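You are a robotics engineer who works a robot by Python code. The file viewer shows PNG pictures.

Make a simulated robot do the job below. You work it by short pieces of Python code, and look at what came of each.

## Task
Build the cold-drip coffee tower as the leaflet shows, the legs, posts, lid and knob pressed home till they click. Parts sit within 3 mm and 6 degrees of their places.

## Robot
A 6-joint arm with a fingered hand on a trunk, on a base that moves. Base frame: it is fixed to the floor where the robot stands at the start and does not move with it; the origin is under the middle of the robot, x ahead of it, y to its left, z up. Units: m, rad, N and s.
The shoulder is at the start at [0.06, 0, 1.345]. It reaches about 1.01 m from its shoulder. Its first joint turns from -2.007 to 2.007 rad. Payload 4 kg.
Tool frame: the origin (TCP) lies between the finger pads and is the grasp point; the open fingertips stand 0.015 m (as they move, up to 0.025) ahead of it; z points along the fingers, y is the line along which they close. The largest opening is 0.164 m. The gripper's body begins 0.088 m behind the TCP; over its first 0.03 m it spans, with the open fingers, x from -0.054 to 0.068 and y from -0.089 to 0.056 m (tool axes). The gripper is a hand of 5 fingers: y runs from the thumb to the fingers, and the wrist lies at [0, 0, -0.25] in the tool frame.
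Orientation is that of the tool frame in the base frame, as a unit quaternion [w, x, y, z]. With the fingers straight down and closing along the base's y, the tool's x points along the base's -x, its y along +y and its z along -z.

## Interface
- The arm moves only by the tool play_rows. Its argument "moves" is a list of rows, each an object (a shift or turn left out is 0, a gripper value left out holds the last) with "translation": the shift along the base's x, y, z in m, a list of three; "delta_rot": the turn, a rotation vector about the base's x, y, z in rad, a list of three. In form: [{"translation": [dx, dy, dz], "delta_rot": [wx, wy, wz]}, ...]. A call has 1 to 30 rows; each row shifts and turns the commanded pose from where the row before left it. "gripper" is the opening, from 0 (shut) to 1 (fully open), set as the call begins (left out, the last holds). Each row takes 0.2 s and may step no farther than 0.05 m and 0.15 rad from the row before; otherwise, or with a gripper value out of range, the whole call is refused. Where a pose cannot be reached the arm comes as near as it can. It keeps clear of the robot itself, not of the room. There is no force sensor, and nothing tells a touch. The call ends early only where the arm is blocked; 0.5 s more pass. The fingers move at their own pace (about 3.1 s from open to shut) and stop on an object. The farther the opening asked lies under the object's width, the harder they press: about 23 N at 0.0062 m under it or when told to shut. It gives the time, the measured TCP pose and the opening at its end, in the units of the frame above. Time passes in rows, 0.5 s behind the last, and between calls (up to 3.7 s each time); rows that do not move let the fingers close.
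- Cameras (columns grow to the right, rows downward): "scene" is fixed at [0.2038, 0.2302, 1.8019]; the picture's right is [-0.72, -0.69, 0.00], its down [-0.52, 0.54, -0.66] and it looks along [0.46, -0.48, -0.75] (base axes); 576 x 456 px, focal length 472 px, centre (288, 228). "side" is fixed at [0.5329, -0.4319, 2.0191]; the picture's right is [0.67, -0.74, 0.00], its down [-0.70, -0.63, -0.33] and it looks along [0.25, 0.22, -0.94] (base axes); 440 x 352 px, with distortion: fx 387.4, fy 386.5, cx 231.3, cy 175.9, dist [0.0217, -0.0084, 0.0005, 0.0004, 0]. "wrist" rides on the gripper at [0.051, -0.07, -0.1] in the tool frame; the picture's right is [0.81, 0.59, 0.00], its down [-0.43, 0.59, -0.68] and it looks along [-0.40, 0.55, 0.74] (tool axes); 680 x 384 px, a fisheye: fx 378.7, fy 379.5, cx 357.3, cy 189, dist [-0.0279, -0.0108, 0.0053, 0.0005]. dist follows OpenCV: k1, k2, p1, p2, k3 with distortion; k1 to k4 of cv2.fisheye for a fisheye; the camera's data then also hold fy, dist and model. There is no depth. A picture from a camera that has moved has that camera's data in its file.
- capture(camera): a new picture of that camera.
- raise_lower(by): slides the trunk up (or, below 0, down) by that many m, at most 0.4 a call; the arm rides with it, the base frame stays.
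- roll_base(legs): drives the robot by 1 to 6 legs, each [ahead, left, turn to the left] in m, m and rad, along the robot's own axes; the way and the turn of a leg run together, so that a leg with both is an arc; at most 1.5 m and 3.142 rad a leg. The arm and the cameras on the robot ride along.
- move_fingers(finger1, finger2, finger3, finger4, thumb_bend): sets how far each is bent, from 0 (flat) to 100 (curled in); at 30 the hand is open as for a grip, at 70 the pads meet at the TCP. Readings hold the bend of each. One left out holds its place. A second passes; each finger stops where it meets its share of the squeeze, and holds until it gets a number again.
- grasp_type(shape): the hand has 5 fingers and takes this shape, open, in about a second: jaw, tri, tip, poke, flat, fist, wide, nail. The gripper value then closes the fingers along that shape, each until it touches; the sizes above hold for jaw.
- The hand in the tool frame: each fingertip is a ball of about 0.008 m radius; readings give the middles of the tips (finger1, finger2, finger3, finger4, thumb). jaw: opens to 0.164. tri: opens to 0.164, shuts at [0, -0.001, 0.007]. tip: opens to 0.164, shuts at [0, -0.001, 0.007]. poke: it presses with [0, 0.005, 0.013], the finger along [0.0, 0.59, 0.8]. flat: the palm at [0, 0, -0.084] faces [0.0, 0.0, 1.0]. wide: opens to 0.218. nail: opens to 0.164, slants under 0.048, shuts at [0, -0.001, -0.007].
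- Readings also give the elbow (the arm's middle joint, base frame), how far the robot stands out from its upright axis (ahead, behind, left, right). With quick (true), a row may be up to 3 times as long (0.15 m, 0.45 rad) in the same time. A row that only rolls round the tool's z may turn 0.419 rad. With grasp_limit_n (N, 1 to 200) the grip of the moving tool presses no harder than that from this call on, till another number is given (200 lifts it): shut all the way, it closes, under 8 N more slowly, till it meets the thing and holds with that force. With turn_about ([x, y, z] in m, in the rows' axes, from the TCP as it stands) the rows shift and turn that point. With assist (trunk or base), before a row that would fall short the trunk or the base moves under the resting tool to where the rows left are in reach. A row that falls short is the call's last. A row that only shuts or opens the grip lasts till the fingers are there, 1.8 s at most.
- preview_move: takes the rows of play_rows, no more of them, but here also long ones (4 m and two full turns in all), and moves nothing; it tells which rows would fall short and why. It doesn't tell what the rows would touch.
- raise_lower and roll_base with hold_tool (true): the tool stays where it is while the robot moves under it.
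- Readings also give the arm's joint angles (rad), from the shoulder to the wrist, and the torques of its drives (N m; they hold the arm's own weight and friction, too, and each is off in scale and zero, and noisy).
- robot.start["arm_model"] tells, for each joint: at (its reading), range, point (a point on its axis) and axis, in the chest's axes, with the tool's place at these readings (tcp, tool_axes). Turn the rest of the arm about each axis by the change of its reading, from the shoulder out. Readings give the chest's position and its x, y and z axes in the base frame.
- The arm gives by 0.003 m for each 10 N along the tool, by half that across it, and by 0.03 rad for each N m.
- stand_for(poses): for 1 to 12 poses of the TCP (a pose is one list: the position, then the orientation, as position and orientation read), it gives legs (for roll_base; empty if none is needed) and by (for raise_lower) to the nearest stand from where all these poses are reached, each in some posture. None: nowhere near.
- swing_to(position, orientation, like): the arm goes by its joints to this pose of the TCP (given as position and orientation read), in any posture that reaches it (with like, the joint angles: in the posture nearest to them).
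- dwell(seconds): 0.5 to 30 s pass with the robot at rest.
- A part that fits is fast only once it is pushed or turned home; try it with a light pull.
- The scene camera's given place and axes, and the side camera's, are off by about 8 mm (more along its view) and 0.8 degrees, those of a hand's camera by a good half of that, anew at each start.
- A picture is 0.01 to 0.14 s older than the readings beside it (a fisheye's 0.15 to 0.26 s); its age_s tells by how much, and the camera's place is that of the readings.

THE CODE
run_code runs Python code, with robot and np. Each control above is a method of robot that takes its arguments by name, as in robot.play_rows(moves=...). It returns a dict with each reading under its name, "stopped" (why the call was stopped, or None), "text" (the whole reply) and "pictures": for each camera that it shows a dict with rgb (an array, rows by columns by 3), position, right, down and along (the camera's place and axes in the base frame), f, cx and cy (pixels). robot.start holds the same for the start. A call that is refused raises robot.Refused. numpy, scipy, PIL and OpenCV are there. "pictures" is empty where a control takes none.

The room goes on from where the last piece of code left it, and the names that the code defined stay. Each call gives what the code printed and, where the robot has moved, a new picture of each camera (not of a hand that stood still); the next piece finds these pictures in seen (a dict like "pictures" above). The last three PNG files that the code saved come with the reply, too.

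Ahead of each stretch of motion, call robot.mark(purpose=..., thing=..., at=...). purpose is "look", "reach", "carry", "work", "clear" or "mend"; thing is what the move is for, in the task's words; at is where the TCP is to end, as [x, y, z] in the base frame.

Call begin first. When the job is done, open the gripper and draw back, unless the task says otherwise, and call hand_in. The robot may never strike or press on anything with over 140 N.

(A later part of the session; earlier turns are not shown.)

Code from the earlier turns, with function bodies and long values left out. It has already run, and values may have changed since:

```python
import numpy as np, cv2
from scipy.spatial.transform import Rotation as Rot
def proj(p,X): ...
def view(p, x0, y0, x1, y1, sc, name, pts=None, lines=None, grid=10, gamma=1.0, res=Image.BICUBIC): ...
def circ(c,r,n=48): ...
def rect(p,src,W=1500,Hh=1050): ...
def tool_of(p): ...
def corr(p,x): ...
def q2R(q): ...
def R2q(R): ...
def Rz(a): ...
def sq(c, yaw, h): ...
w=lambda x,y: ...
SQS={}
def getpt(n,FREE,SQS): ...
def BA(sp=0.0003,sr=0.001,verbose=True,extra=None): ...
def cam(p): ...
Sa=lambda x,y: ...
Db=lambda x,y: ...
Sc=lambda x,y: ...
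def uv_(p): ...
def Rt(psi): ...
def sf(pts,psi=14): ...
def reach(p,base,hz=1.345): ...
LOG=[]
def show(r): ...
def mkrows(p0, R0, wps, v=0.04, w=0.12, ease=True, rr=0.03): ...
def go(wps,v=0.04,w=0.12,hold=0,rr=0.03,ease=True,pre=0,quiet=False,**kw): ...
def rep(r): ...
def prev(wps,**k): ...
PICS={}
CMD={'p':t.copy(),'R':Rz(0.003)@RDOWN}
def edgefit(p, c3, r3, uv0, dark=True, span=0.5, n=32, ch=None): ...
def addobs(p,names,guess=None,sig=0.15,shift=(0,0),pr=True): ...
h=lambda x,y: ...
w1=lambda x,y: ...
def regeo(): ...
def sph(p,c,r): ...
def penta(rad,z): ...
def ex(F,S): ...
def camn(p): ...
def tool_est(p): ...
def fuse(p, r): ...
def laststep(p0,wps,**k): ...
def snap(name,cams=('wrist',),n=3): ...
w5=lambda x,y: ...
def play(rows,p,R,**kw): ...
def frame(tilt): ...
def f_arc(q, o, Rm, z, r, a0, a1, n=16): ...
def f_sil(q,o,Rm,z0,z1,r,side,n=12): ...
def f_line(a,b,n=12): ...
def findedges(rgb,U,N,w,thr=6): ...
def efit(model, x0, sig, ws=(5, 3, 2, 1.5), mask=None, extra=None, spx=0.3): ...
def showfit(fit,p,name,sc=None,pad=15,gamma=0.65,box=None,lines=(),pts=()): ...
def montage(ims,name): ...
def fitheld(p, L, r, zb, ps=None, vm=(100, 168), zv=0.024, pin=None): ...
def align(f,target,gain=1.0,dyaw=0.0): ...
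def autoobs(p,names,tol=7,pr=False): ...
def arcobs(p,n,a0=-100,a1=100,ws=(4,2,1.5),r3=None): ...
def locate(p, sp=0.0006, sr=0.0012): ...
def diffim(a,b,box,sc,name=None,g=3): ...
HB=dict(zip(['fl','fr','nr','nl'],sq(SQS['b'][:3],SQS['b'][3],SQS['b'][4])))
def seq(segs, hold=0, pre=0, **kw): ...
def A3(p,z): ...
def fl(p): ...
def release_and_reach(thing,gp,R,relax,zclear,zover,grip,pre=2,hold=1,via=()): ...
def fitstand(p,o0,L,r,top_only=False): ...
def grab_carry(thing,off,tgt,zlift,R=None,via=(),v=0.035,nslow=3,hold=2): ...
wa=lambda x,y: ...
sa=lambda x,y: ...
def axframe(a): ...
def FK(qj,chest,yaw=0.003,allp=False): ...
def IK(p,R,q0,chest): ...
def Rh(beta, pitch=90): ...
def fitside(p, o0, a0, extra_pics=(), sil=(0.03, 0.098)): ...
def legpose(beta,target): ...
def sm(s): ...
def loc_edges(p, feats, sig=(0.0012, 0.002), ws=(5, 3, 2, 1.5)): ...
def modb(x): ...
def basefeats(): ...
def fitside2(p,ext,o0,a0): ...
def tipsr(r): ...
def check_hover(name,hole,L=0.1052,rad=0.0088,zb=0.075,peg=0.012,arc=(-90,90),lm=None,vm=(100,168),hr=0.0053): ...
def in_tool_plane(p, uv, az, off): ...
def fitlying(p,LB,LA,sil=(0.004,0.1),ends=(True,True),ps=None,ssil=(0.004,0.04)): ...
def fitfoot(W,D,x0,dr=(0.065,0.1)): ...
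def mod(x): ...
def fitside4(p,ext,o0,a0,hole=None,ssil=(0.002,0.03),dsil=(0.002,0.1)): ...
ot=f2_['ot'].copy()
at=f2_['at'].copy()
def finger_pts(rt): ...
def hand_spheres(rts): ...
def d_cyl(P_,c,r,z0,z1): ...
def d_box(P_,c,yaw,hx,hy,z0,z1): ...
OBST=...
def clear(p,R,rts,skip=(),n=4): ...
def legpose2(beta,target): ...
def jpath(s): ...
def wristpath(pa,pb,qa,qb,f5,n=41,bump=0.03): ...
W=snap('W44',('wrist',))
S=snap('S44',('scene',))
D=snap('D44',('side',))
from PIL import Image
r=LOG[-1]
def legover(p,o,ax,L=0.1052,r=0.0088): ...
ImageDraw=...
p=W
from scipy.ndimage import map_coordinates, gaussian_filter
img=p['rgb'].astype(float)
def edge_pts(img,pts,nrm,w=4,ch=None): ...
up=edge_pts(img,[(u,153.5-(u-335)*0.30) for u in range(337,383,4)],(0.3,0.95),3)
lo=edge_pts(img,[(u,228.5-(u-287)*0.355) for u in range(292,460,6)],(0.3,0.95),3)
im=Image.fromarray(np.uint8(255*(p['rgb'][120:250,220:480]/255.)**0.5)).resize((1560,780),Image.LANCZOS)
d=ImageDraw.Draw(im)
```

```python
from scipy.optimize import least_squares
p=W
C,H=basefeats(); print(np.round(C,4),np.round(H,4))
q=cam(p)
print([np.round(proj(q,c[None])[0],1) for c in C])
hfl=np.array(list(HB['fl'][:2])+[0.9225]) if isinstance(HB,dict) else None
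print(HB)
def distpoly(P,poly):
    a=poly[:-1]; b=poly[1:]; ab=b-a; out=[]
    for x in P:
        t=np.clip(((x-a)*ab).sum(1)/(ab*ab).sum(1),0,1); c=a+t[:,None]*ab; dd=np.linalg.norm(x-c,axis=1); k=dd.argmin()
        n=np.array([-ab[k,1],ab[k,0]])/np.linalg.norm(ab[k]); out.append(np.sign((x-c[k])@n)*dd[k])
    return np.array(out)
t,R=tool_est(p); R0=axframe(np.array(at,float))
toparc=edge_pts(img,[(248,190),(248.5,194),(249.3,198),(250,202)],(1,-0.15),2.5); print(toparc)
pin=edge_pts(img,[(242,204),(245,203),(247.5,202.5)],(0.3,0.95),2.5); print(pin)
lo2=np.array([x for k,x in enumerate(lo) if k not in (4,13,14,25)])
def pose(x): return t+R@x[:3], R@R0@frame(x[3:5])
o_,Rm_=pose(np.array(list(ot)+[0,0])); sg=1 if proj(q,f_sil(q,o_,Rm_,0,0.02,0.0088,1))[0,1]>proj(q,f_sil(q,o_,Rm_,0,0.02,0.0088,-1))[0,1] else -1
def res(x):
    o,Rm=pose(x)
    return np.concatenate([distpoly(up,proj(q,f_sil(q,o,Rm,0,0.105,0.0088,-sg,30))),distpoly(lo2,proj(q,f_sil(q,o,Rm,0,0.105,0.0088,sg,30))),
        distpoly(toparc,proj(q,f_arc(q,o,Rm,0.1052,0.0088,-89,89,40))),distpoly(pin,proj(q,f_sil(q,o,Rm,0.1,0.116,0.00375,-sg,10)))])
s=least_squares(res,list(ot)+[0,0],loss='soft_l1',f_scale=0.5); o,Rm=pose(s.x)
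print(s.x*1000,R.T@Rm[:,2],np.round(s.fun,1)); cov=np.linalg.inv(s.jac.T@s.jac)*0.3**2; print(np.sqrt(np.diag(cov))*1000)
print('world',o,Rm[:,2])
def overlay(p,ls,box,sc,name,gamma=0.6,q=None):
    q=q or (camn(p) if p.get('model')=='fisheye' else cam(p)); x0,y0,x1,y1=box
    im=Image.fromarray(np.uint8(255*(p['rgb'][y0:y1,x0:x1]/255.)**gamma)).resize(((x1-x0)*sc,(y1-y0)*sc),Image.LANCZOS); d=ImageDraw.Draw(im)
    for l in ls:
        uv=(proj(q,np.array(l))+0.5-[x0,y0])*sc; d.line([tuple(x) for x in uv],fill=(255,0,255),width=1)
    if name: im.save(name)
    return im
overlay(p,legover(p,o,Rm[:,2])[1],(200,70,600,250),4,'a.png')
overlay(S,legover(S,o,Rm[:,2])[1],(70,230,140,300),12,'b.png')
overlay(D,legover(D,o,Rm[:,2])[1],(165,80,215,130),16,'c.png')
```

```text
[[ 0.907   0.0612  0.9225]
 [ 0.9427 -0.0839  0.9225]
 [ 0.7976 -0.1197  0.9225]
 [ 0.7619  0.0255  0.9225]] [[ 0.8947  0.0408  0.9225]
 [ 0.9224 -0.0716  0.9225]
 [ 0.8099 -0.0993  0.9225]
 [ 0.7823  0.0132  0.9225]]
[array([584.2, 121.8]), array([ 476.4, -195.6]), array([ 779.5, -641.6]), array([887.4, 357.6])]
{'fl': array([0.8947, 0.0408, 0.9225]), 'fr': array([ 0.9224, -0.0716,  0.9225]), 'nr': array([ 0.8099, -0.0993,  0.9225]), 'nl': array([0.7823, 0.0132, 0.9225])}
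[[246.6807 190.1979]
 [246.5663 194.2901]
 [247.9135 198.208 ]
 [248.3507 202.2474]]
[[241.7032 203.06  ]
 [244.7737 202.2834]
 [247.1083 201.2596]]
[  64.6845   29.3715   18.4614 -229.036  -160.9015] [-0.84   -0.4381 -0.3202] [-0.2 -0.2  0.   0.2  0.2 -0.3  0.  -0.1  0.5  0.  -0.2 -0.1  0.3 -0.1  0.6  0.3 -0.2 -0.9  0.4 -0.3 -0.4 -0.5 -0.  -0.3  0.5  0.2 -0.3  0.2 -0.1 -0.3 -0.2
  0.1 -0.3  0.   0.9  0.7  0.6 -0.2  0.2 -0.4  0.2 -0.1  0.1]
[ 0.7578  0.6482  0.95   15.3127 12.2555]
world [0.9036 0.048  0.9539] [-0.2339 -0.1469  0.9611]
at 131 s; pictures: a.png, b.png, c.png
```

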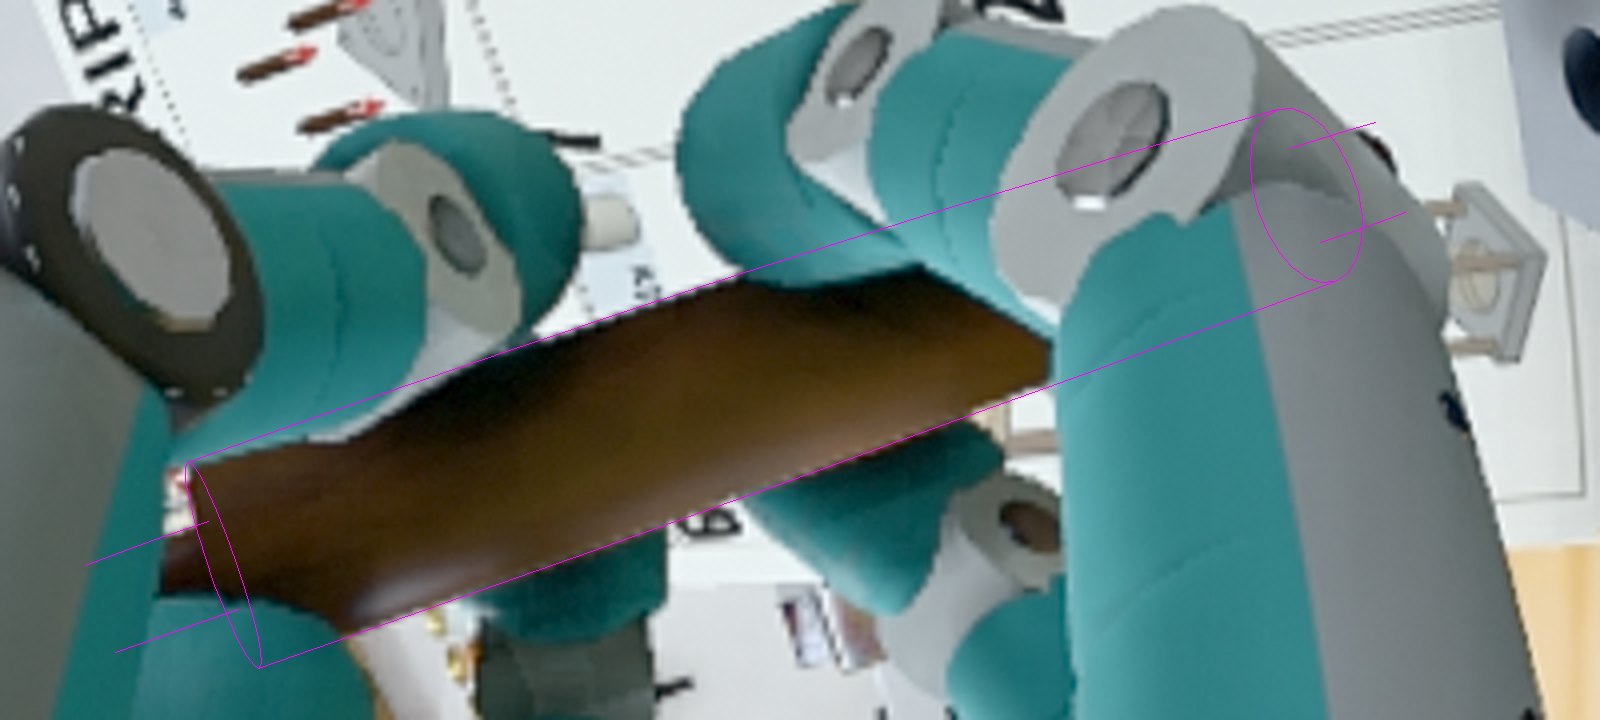

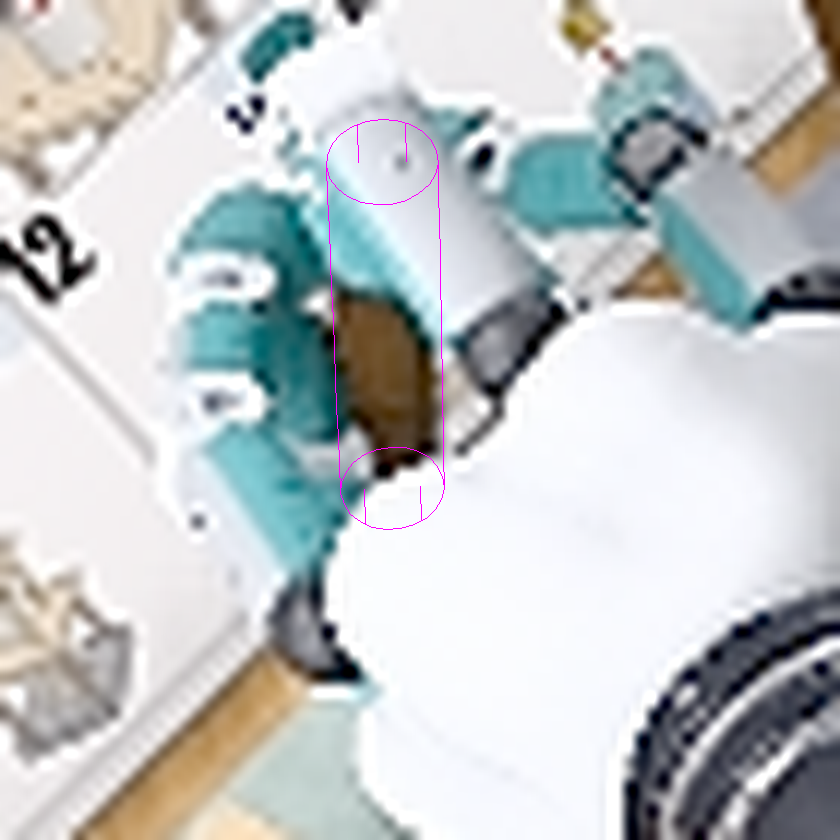

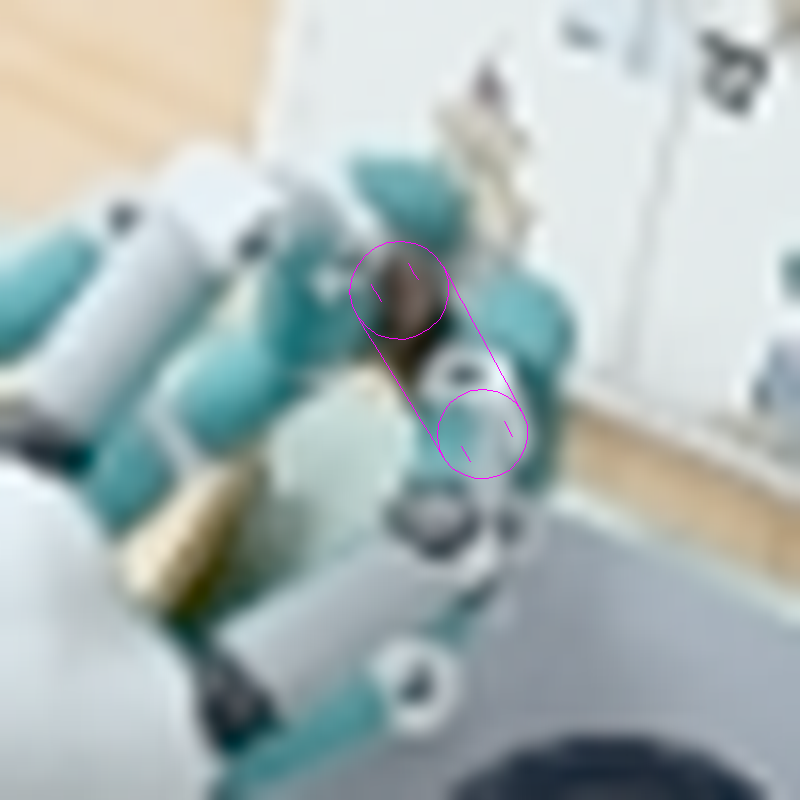

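```python
ims=[]
for k,pp in PICS.items():
    if pp.get('model')=='fisheye' and 'read' in pp and pp['read'] is not None:
        try:
            b=pp['read']['bend']; print(k,b,end='; ')
            if 59<=b[0]<=66: ims.append((k,pp))
        except Exception as e: pass
print()
tiles=[]
for k,pp in ims[-8:]:
    im=Image.fromarray(np.uint8(255*(pp['rgb'][60:170,480:600]/255.)**0.6)).resize((400,367),Image.LANCZOS); ImageDraw.Draw(im).text((4,4),k,fill=(255,0,0)); tiles.append(im)
M=Image.new('RGB',(1600,734))
for i,im in enumerate(tiles): M.paste(im,((i%4)*400,(i//4)*367))
M.save('a.png')
print(W['rgb'][102:114,538:550].reshape(-1,3)[np.argsort(W['rgb'][102:114,538:550].reshape(-1,3).sum(1))[:8]])
```

```text
W2 [30.0, 30.0, 30.0, 30.0, 30.0]; W3 [30.0, 30.0, 30.0, 30.0, 30.0]; W4 [58.0, 58.0, 58.0, 58.0, 55.0]; W5 [58.0, 58.0, 58.0, 58.0, 58.0]; W5b [58.0, 58.0, 58.0, 58.0, 58.0]; W6 [68.0, 67.0, 67.0, 67.0, 67.0]; W7 [68.0, 68.0, 67.0, 67.0, 67.0]; W8 [68.0, 68.0, 67.0, 67.0, 67.0]; W9 [68.0, 68.0, 67.0, 67.0, 67.0]; W10 [68.0, 68.0, 67.0, 67.0, 67.0]; W11 [68.0, 67.0, 67.0, 67.0, 67.0]; W12 [59.0, 59.0, 60.0, 60.0, 60.0]; W13 [70.0, 65.0, 68.0, 67.0, 70.0]; W14 [70.0, 65.0, 68.0, 67.0, 70.0]; W15 [41.0, 50.0, 56.0, 36.0, 56.0]; W16 [41.0, 57.0, 57.0, 36.0, 59.0]; W17 [41.0, 59.0, 59.0, 36.0, 70.0]; W17b [41.0, 59.0, 59.0, 36.0, 69.0]; W18 [41.0, 58.0, 59.0, 36.0, 71.0]; W19 [54.0, 58.0, 58.0, 36.0, 72.0]; W20 [54.0, 58.0, 58.0, 36.0, 72.0]; W21 [54.0, 58.0, 58.0, 36.0, 72.0]; W22 [54.0, 59.0, 58.0, 36.0, 73.0]; W23 [54.0, 59.0, 57.0, 36.0, 73.0]; W24 [54.0, 58.0, 59.0, 36.0, 73.0]; W25 [59.0, 59.0, 59.0, 59.0, 59.0]; W26 [68.0, 68.0, 67.0, 67.0, 67.0]; W27 [68.0, 68.0, 67.0, 67.0, 67.0]; W28 [67.0, 67.0, 67.0, 69.0, 70.0]; W29 [67.0, 67.0, 67.0, 69.0, 70.0]; W30 [75.0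, 75.0, 76.0, 75.0, 81.0]; W31 [75.0, 75.0, 61.0, 75.0, 62.0]; W32 [75.0, 75.0, 61.0, 75.0, 62.0]; W33 [75.0, 75.0, 63.0, 75.0, 67.0]; W34 [75.0, 75.0, 63.0, 75.0, 66.0]; W35 [75.0, 75.0, 63.0, 75.0, 66.0]; W36 [72.0, 72.0, 61.0, 75.0, 60.0]; W37 [55.0, 55.0, 61.0, 75.0, 61.0]; W38 [55.0, 55.0, 62.0, 75.0, 62.0]; W39 [61.0, 62.0, 65.0, 75.0, 67.0]; W40 [62.0, 62.0, 65.0, 75.0, 65.0]; W41 [63.0, 62.0, 64.0, 75.0, 66.0]; W42_0 [63.0, 62.0, 64.0, 75.0, 66.0]; W42_1 [63.0, 62.0, 64.0, 75.0, 66.0]; W43 [62.0, 63.0, 67.0, 75.0, 67.0]; WW44 [62.0, 63.0, 67.0, 75.0, 67.0]; 
[[ 2.6667  0.6667  0.3333]
 [ 3.6667  5.      4.6667]
 [ 7.      4.      3.6667]
 [ 8.3333  6.      5.6667]
 [ 7.      7.      6.3333]
 [ 8.3333  6.6667  6.3333]
 [10.      7.3333  6.6667]
 [10.      9.3333  9.3333]]
at 131 s; pictures: a.png
```

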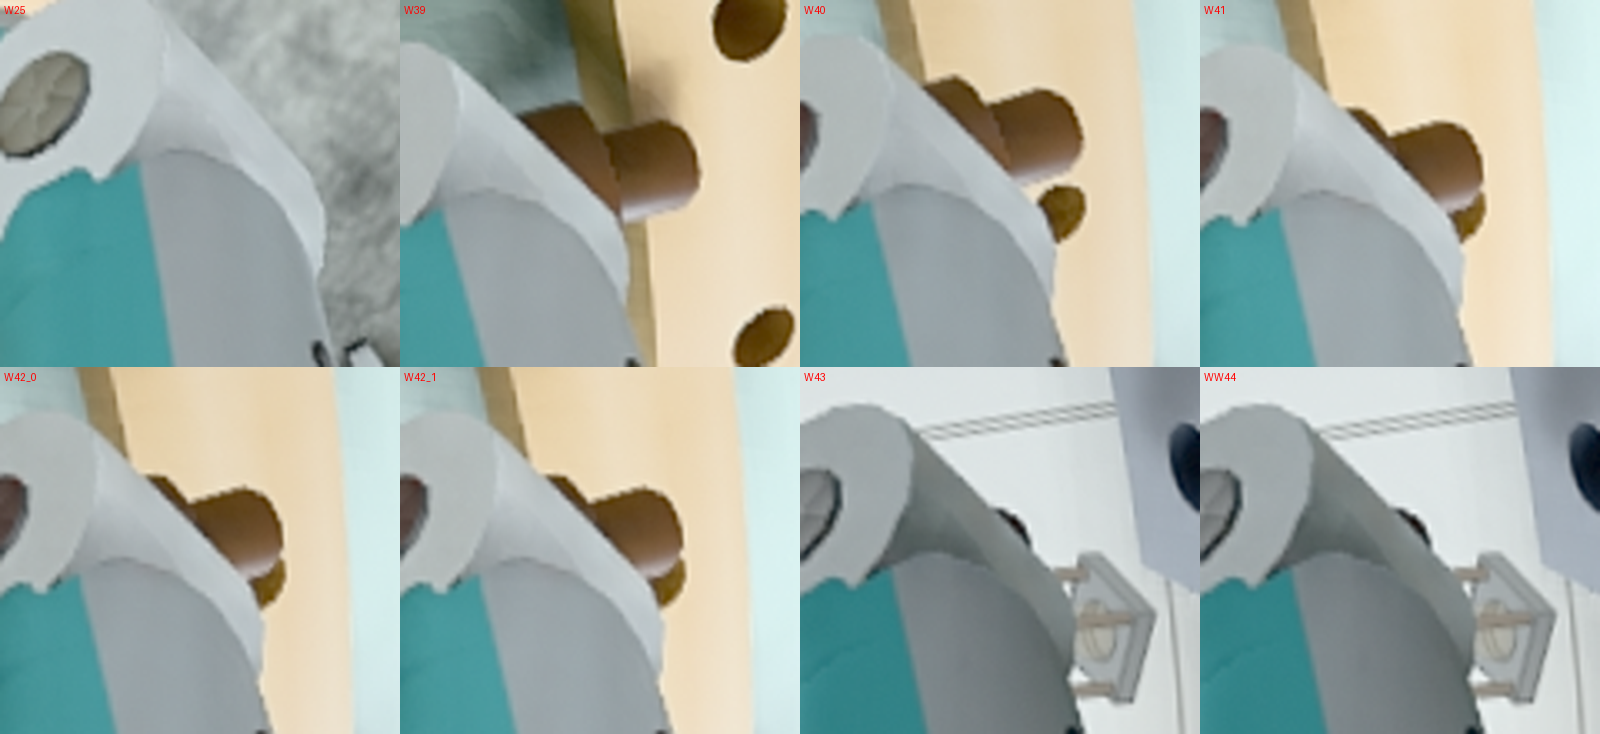

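```python
p=W
C,H=basefeats()
e1=C[0]+(C[1]-C[0])*np.linspace(0.02,0.27,14)[:,None]; e2=C[0]+(C[3]-C[0])*np.linspace(0.02,0.25,14)[:,None]
hc=np.array(circ(H[0],0.0053)) if False else H[0]+0.0053*np.stack([np.cos(np.linspace(0,2*np.pi,24)),np.sin(np.linspace(0,2*np.pi,24)),np.zeros(24)],1)
f=loc_edges(p,[e1,e2,hc])
overlay(p,[e1,e2,hc],(520,0,680,200),5,'a.png')
# peg model check on the earlier picture
p1=PICS['W42_1']; t1,R1=tool_est(p1); q1=camn(p1); o1=t1+R1@np.array(ot); Rm1=axframe(R1@np.array(at))
ls=[f_arc(q1,o1,Rm1,-0.0105,0.00483,-180,180,30),f_arc(q1,o1,Rm1,-0.012,0.0036,-180,180,30)]+[f_sil(q1,o1,Rm1,-0.0105,0,0.00483,s,4) for s in (1,-1)]
overlay(p1,ls,(515,80,575,135),14,'b.png')
ls=[f_arc(q,o,Rm,-0.0105,0.00483,-180,180,30),f_arc(q,o,Rm,-0.012,0.0036,-180,180,30)]+[f_sil(q,o,Rm,-0.0105,0,0.00483,s,4) for s in (1,-1)]
overlay(p,ls,(515,80,575,135),14,'c.png',q=q)
```

```text
loc WW44 [ 0.22  1.39 -1.17 -1.03 -0.62 -1.65] rms 0.15 [0.07, -0.12, 0.18]
at 131 s; pictures: a.png, b.png, c.png
```

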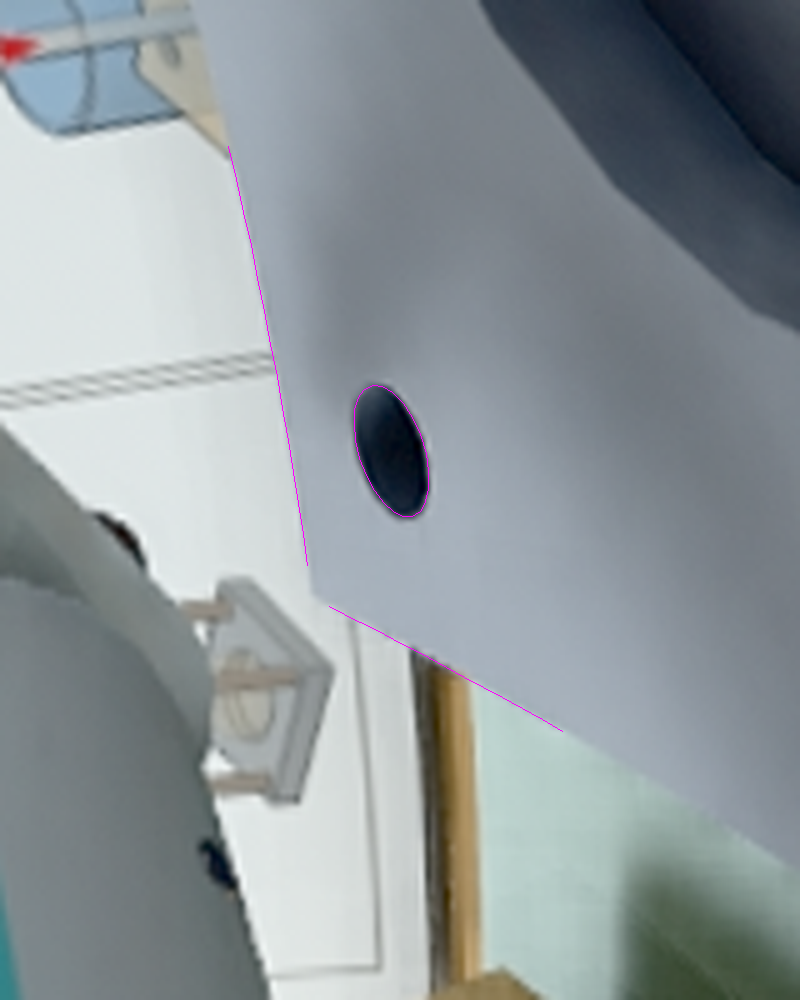

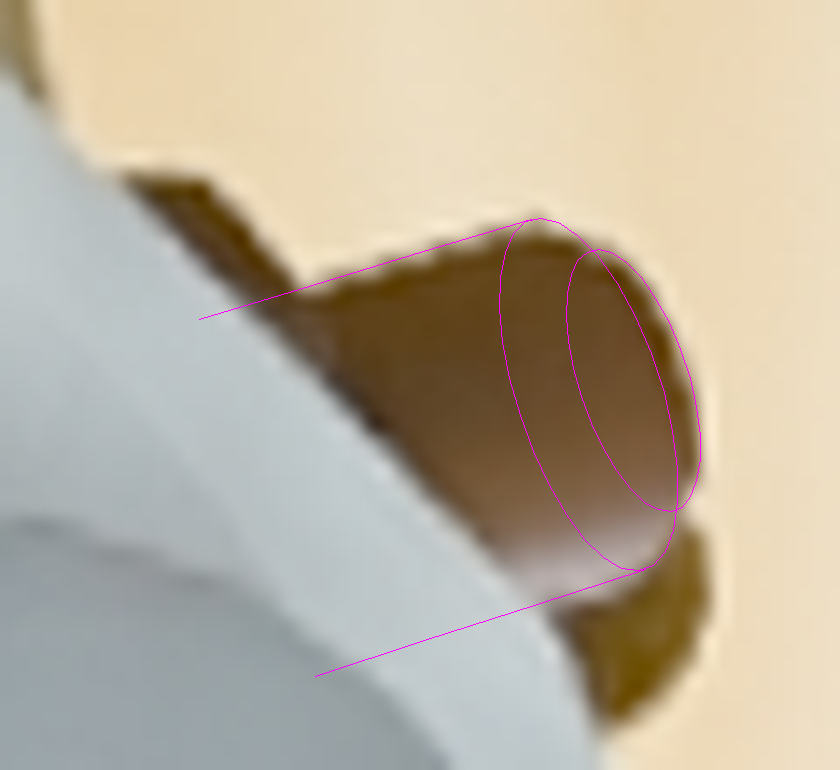

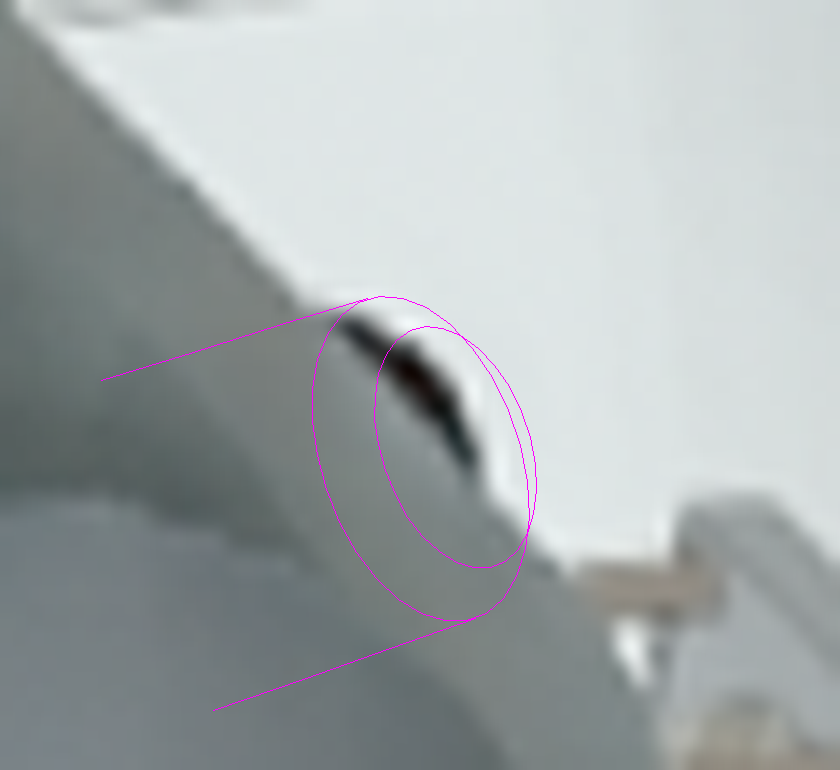

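```python
from scipy.spatial import ConvexHull
def peg_outline(q,o,Rm):
    P=np.vstack([f_arc(q,o,Rm,-0.0098,0.0048,-180,180,40),f_arc(q,o,Rm,-0.0119,0.0035,-180,180,40),f_arc(q,o,Rm,0,0.0048,-180,180,40)])
    uv=proj(q,P); h=ConvexHull(uv).vertices; return uv[np.r_[h,h[0]]]
img1=p1['rgb'].astype(float)
tip1=np.vstack([edge_pts(img1,[(550,96),(553,96),(556,97)],(0,1),2.5),edge_pts(img1,[(559,98.5),(561,101),(563,105),(564,109)],(0.8,-0.6),2.5)])
print('check on older picture',np.round(distpoly(tip1,peg_outline(q1,o1,Rm1)),2))
tip=np.vstack([edge_pts(img,[(539,101.5),(541,102.3)],(0.3,-0.95),2),edge_pts(img,[(544,104),(546,106),(547.5,109),(548.5,111.5)],(0.8,-0.6),2)]); print(tip)
imS=S['rgb'].astype(float); qS=cam(S)
se=edge_pts(imS,[(105.7,v) for v in (262,263,264,265,266)],(1,0),2); print(se)
# scene bias from seated leg 1
o_fr=HB['fr']; Rv=axframe(np.array([0,0,1.]))
for s_ in (1,-1):
    uv=proj(qS,f_sil(qS,o_fr,Rv,0.03,0.09,0.0088,s_,8)); e=edge_pts(imS,uv,(1,0),2); print(s_,np.round(uv[[0,-1]],1).tolist(),np.round((e-uv)[:,0],2))
q=camn(p); t,R=tool_est(p)
sS=1 if proj(qS,f_sil(qS,o,Rm,0,0.02,0.0088,1))[0,0]>proj(qS,f_sil(qS,o,Rm,0,0.02,0.0088,-1))[0,0] else -1
ft=np.array(p['read']['fingertips'])
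def res2(x,ws=1):
    o,Rm=pose(x)
    return np.concatenate([distpoly(up,proj(q,f_sil(q,o,Rm,0,0.105,0.0088,-sg,30))),distpoly(lo2,proj(q,f_sil(q,o,Rm,0,0.105,0.0088,sg,30))),
        distpoly(toparc,proj(q,f_arc(q,o,Rm,0.1052,0.0088,-89,89,40))),distpoly(pin,proj(q,f_sil(q,o,Rm,0.1,0.116,0.00375,-sg,10))),distpoly(tip,peg_outline(q,o,Rm)),
        ws*distpoly(se,proj(qS,f_sil(qS,o,Rm,0,0.105,0.0088,sS,10)))])
for ws in (0.001,1):
    s2=least_squares(res2,s.x,args=(ws,),loss='soft_l1',f_scale=0.5,x_scale=[.001]*3+[.02]*2); o,Rm=pose(s2.x)
    print(s2.x*1000,R.T@Rm[:,2],np.round(res2(s2.x),1)); cov=np.linalg.inv(s2.jac.T@s2.jac)*0.3**2; print('sd',np.sqrt(np.diag(cov))*1000)
    a_=R.T@Rm[:,2]; print('world',o,Rm[:,2],'tip dist',[round(np.linalg.norm(np.cross(x-s2.x[:3],a_))*1000,1) for x in ft])
overlay(S,legover(S,o,Rm[:,2])[1],(70,230,140,300),12,'b.png')
overlay(D,legover(D,o,Rm[:,2])[1],(165,80,215,130),16,'c.png')
```

```text
check on older picture [-0.25 -0.62 -0.57 -0.33 -0.39 -0.21 -0.46]
[[538.9614 101.6221]
 [541.0143 102.2547]
 [544.1646 103.8766]
 [546.1214 105.909 ]
 [547.5849 108.9363]
 [548.7154 111.3385]]
[[105.8231 262.    ]
 [106.4088 263.    ]
 [106.5571 264.    ]
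 [106.2968 265.    ]
 [106.3707 266.    ]]
1 [[146.3, 234.7], [140.5, 217.4]] [ 0.31  0.01 -0.1   0.03  0.2   1.41  0.09  0.21]
-1 [[138.8, 237.0], [132.7, 219.8]] [-1.22  0.4   0.28  0.22  0.13 -0.12  0.01  0.26]
[  63.7634   30.0358   19.6895 -248.6084 -174.1875] [-0.8277 -0.448  -0.3379] [-0.2 -0.2 -0.   0.2  0.2 -0.3  0.  -0.1  0.4  0.  -0.2 -0.1  0.5  0.1  0.8  0.5 -0.1 -0.8  0.5 -0.2 -0.4 -0.4 -0.  -0.3  0.4  0.1 -0.4  0.1 -0.3 -0.5 -0.4
 -0.2 -0.6 -0.2  0.6  0.4  0.8 -0.2  0.2 -0.5  0.3 -0.   0.2 -0.3 -0.4 -0.5  0.   0.6  0.4 -0.5  0.1  0.3  0.1  0.2]
sd [0.0722 0.0803 0.127  3.6473 2.6658]
world [0.9032 0.0492 0.9544] [-0.2517 -0.1594  0.9546] tip dist [np.float64(14.0), np.float64(17.5), np.float64(20.9), np.float64(17.5), np.float64(16.6)]
[  63.7719   30.0273   19.6743 -248.5967 -174.2067] [-0.8277 -0.448  -0.3379] [-0.2 -0.2 -0.   0.2  0.2 -0.3  0.  -0.1  0.4  0.  -0.2 -0.1  0.5  0.1  0.8  0.5 -0.1 -0.8  0.5 -0.2 -0.4 -0.4 -0.  -0.3  0.4  0.1 -0.4  0.1 -0.3 -0.5 -0.4
 -0.2 -0.6 -0.2  0.6  0.4  0.8 -0.2  0.2 -0.5  0.3 -0.   0.2 -0.3 -0.4 -0.4  0.   0.6  0.4 -0.5  0.1  0.3  0.1  0.2]
sd [0.0705 0.0789 0.1258 3.6016 2.6117]
world [0.9031 0.0492 0.9544] [-0.2517 -0.1594  0.9546] tip dist [np.float64(14.0), np.float64(17.6), np.float64(20.9), np.float64(17.4), np.float64(16.6)]
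at 131 s; pictures: b.png, c.png
```

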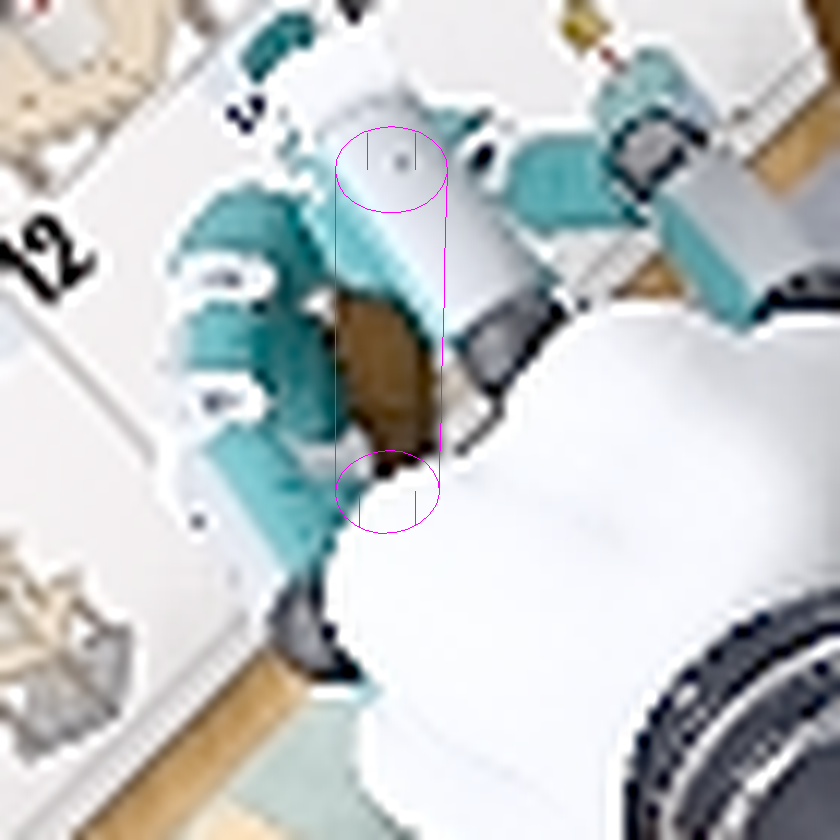

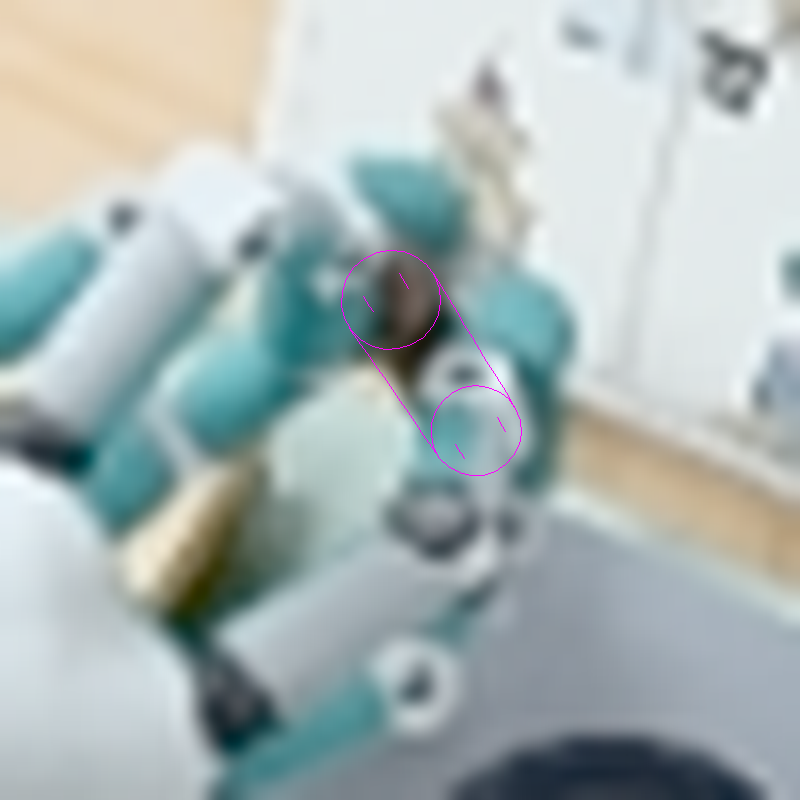

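```python
ot=s2.x[:3].copy(); at=R.T@Rm[:,2]
print(list(OBST.keys()))
v=np.cross(Rm[:,2],[0,0,1.]); v=v/np.linalg.norm(v)*np.arcsin(np.linalg.norm(v)); dR=Rot.from_rotvec(v).as_matrix()
off=t-CMD['p']; print('tool-cmd',off*1000, 'rot',Rot.from_matrix(R@CMD['R'].T).as_rotvec())
Rtrue=dR@R; Rcmd=dR@CMD['R']
print(np.round(Rtrue,3))
for h in (0.02,0,-0.004):
    pt=HB['fl']+[0,0,h]-Rtrue@ot
    print(h,pt,clear(pt,Rtrue,[0.025,0.0217,0.0125,0.0255,0.0146],n=5))
pt=HB['fl']+[0,0,0.019]-Rtrue@ot
rows,_,_=mkrows(CMD['p'],CMD['R'],[(pt-off,Rcmd)],v=0.01,w=0.035)
print(len(rows)); print(robot.preview_move(moves=rows)['text'])
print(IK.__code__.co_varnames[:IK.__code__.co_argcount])
```

```text
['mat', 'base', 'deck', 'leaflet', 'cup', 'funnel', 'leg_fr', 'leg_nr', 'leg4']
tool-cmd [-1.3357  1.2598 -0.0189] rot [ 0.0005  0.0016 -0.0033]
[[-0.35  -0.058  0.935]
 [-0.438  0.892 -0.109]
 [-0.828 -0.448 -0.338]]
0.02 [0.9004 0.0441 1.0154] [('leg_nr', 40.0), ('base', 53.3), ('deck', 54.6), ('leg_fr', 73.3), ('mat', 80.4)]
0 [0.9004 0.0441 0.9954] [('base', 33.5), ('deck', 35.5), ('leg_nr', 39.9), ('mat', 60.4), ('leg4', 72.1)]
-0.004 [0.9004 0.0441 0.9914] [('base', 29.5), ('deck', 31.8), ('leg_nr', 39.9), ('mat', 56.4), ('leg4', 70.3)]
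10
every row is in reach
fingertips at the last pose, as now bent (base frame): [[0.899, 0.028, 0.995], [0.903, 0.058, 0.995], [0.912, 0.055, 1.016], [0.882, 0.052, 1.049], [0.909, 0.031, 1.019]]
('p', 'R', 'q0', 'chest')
at 131 s; pictures: scene, wrist, side
```

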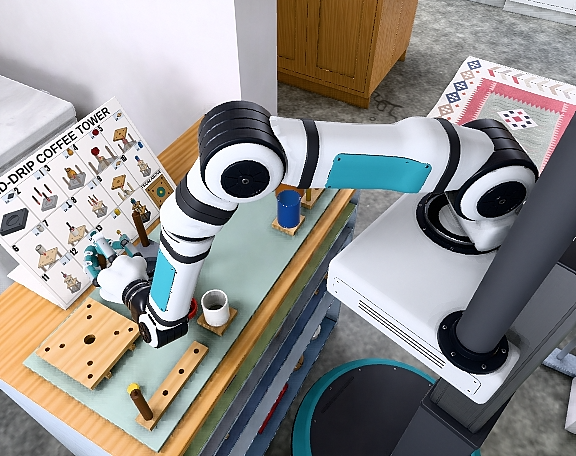

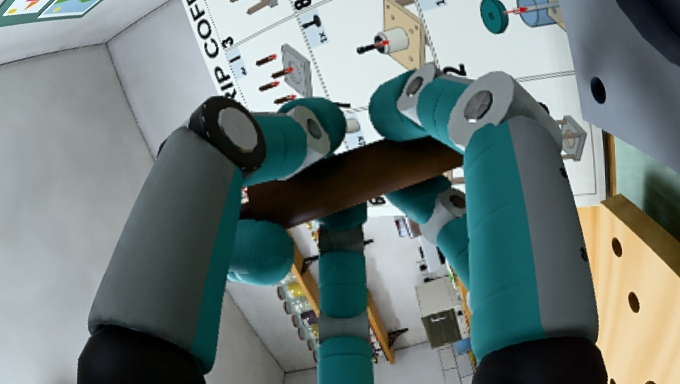

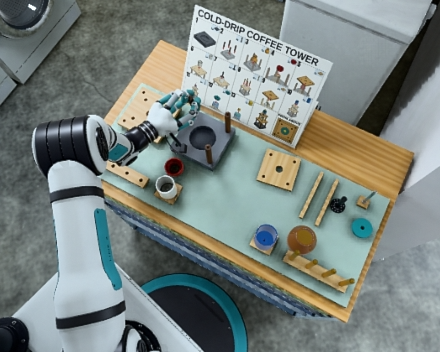

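```python
robot.mark(purpose='carry',thing='third leg',at=[0.9004,0.0441,0.9954])
pt=HB['fl']+[0,0,0.017]-Rtrue@ot
r=go([(pt-off,Rcmd)],v=0.01,w=0.04,hold=2)
W,S,D=[snap('45',(c,)) for c in ('wrist','scene','side')]
print(r['bend'],np.array(r['fingertips'])*1000)
t,R=tool_est(W); overlay(W,legover(W,t+R@ot,R@at)[1]+[hc,e1,e2],(200,20,680,260),3,'a.png')
```

```text
t 133.0 cmd [0.9017 0.0429 1.0124] read-cmd [ 0.6  1.  -0.8] rot [ 5.   1.  -6.5] gap 0.0105
   bend [62.0, 63.0, 67.0, 75.0, 67.0] tq [-0.65, -26.13, -0.25, -5.77, -0.54, -1.19, -0.04] q [-0.899, 1.148, 0.0, 1.588, 1.183, -1.04, -2.456] chest [0.2767, -0.3451, 1.3444]
   snap 45 cam-cmd [-0.7  1.8  0.6] rot [ 5.3 -1.3 -2.9]
[62.0, 63.0, 67.0, 75.0, 67.0] [[ 24.4  -6.2   6.3]
 [  9.8  20.5   6.6]
 [ -9.8   7.7   7.7]
 [-24.2  -8.1 -30.9]
 [ -0.4 -14.6   6.8]]
at 133 s; pictures: scene, wrist, side, a.png
```

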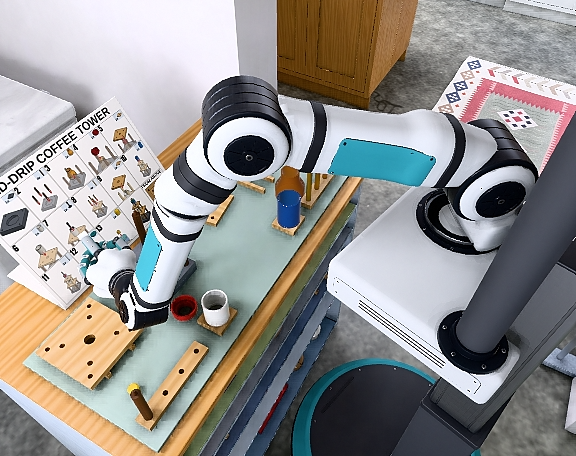

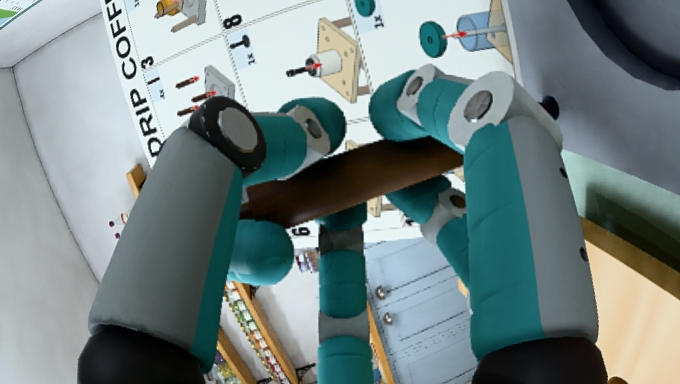

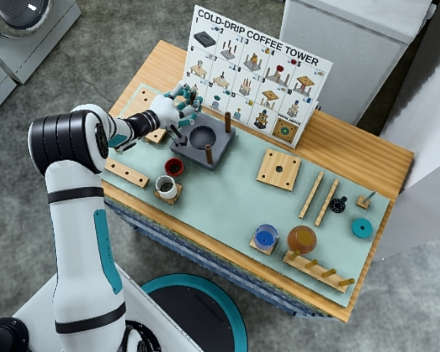

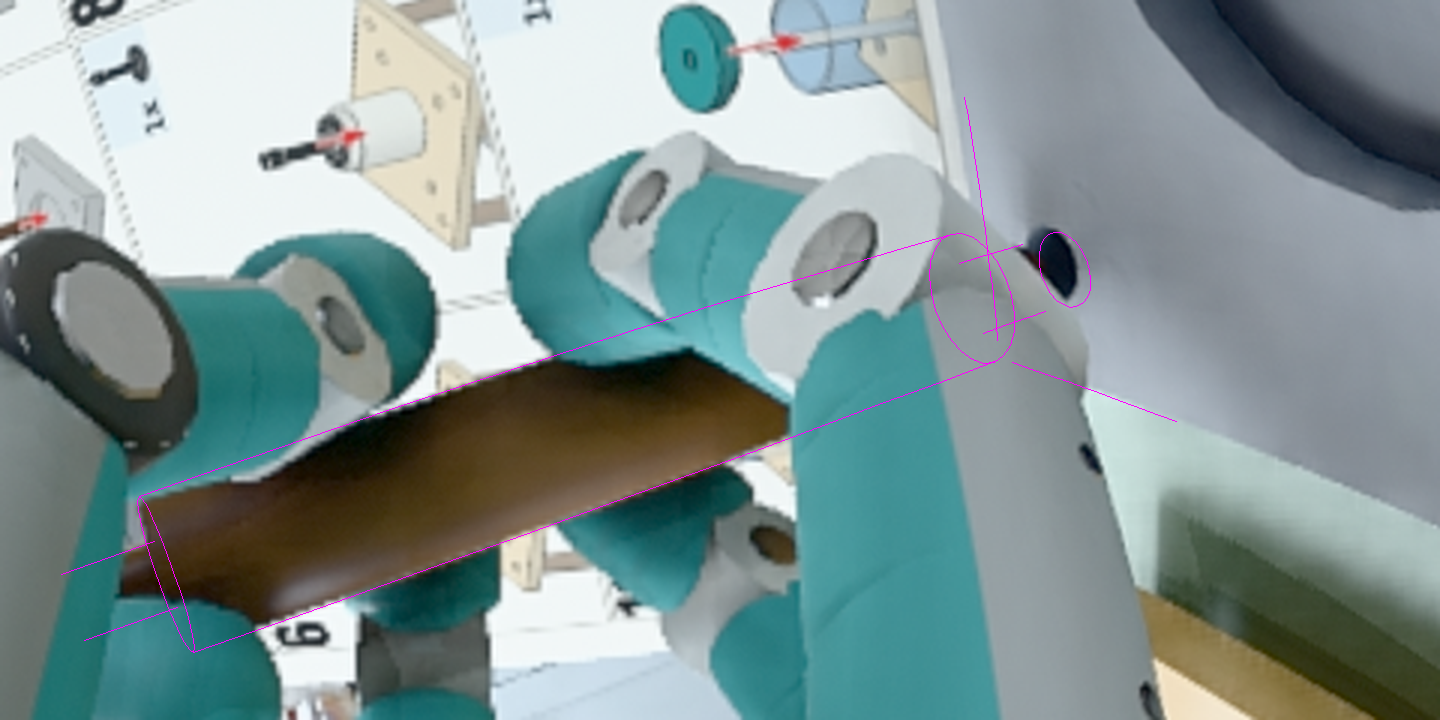

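```python
p=W
def ring(c,r,a0=0,a1=360,n=24):
    a=np.radians(np.linspace(a0,a1,n)); return np.array(c)+r*np.stack([np.cos(a),np.sin(a),np.zeros(n)],1)
q=cam(p)
for a in range(0,360,30): print(a,np.round(proj(q,ring(H[0],0.0053,a,a,1))[0],1),np.round(proj(q,ring(list(SQS['b'][:3]),0.0416,a,a,1))[0],1),end=' | ')
print()
e1=C[0]+(C[1]-C[0])*np.linspace(0.2,0.36,10)[:,None]; e2=C[0]+(C[3]-C[0])*np.linspace(0.17,0.42,14)[:,None]
print(np.round(proj(q,e1)[[0,-1]]),np.round(proj(q,e2)[[0,-1]]))
view(p,500,0,680,200,6,'a.png',grid=10,gamma=0.6)
```

```text
0 [545.9 104.7] [554.3 -61.9] | 30 [546.6 110.9] [569.   -5.7] | 60 [549.3 116.8] [600.5  45.3] | 90 [553.4 120.8] [646.4  81.9] | 120 [557.8 121.8] [701.6  92.2] | 150 [561.4 119.6] [754.1  63.2] | 180 [563.1 114.5] [781.7  -8.2] | 210 [562.4 108. ] [762.3 -97.4] | 240 [559.5 101.8] [ 702.3 -160.7] | 270 [555.2  97.8] [ 634.9 -177.6] | 300 [550.7  97.1] [ 584.9 -157.6] | 330 [547.3  99.6] [ 558.6 -115.3] | 
[[525.  75.]
 [515.  22.]] [[571. 152.]
 [641. 180.]]
at 133 s; pictures: a.png
```

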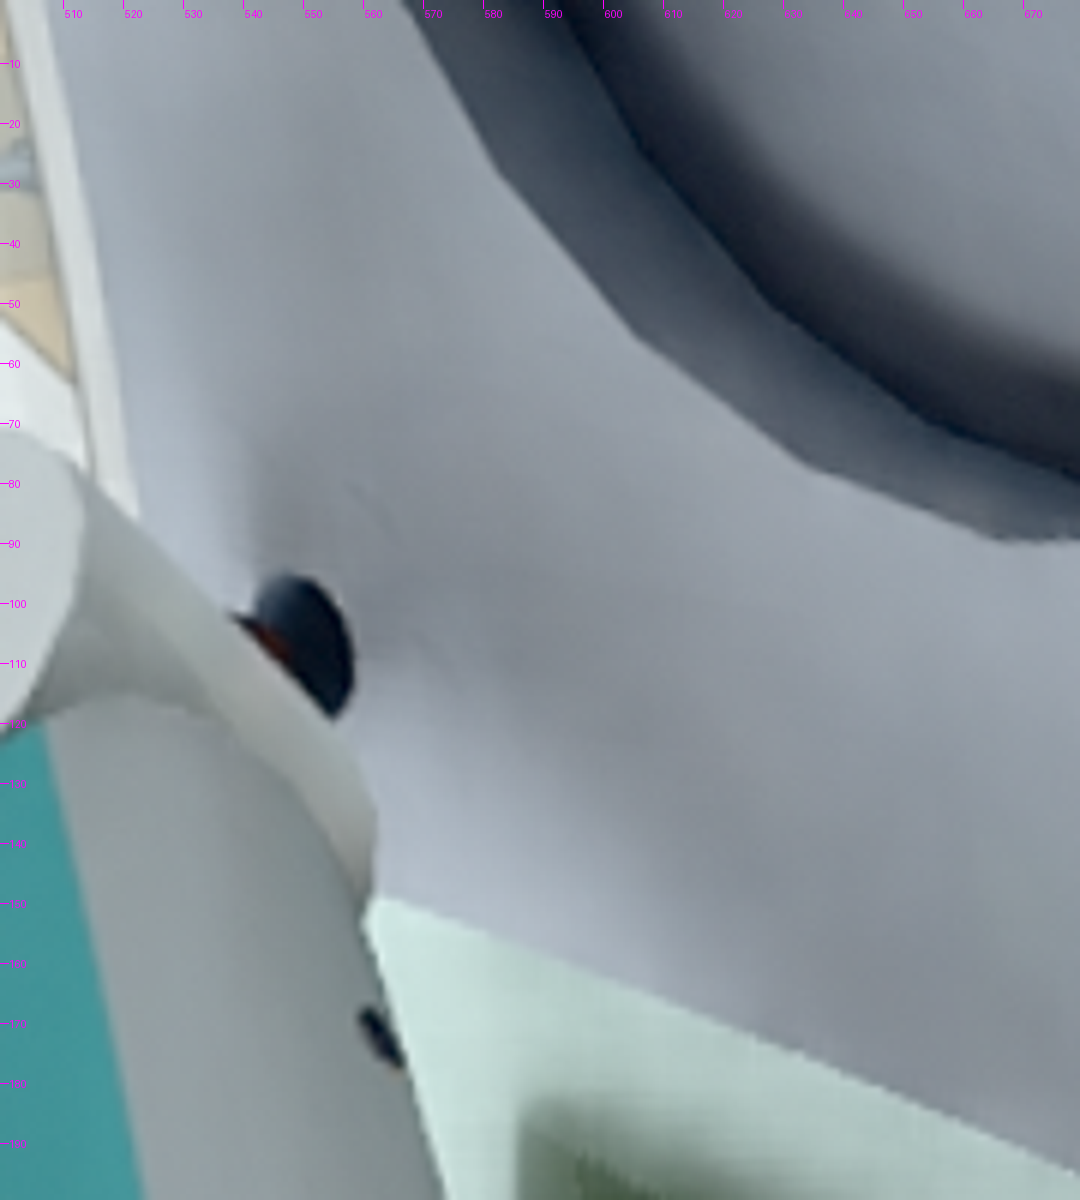

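```python
hc=ring(H[0],0.0053,150,320,16); wr=ring(list(SQS['b'][:3]),0.0416,35,100,24)
f=loc_edges(p,[e1,e2,hc,wr],ws=(7,5,3,2,1.5)); print(f['sd']*1000)
overlay(p,[e1,e2,hc,wr],(500,0,680,200),5,'a.png')
def refit_leg(p,x0):
    img=p['rgb'].astype(float); q=camn(p); t,R=tool_est(p); R0=axframe(np.array(at,float))
    def pose(x): return t+R@x[:3], R@R0@frame(x[3:5])
    u_=edge_pts(img,up,(0.3,0.95),2.5); l_=edge_pts(img,lo2,(0.3,0.95),2.5); ta=edge_pts(img,toparc,(1,-0.15),2.5); pi_=edge_pts(img,pin,(0.3,0.95),2.5)
    print(' shifts px: up %.2f lo %.2f top %.2f pin %.2f'%(np.median((u_-up)[:,1]),np.median((l_-lo2)[:,1]),np.median((ta-toparc)[:,0]),np.median((pi_-pin)[:,1])))
refit_leg(p,None)
t,R=tool_est(p); o=t+R@ot; ax=R@at
print('peg tip - hole',(o-0.012*ax-HB['fl'])*1000,'tilt',np.degrees(ax[:2]),'tool-cmd',(t-CMD['p'])*1000)
overlay(p,legover(p,o,ax)[1]+[ring(H[0],0.0053)],(510,75,580,135),12,'b.png')
```

```text
loc W45 [ 0.77  0.62 -1.54  1.51 -2.1  -2.62] rms 0.18 [-0.18, -0.07, 0.02, -0.01]
[0.4436 0.3823 0.1863 1.6304 2.7394 2.2701]
 shifts px: up -0.02 lo 0.01 top -0.02 pin 0.28
peg tip - hole [-0.8074  0.6461  4.4311] tilt [ 0.0825 -0.3991] tool-cmd [-2.0238  1.3198 -0.5749]
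at 133 s; pictures: a.png, b.png
```

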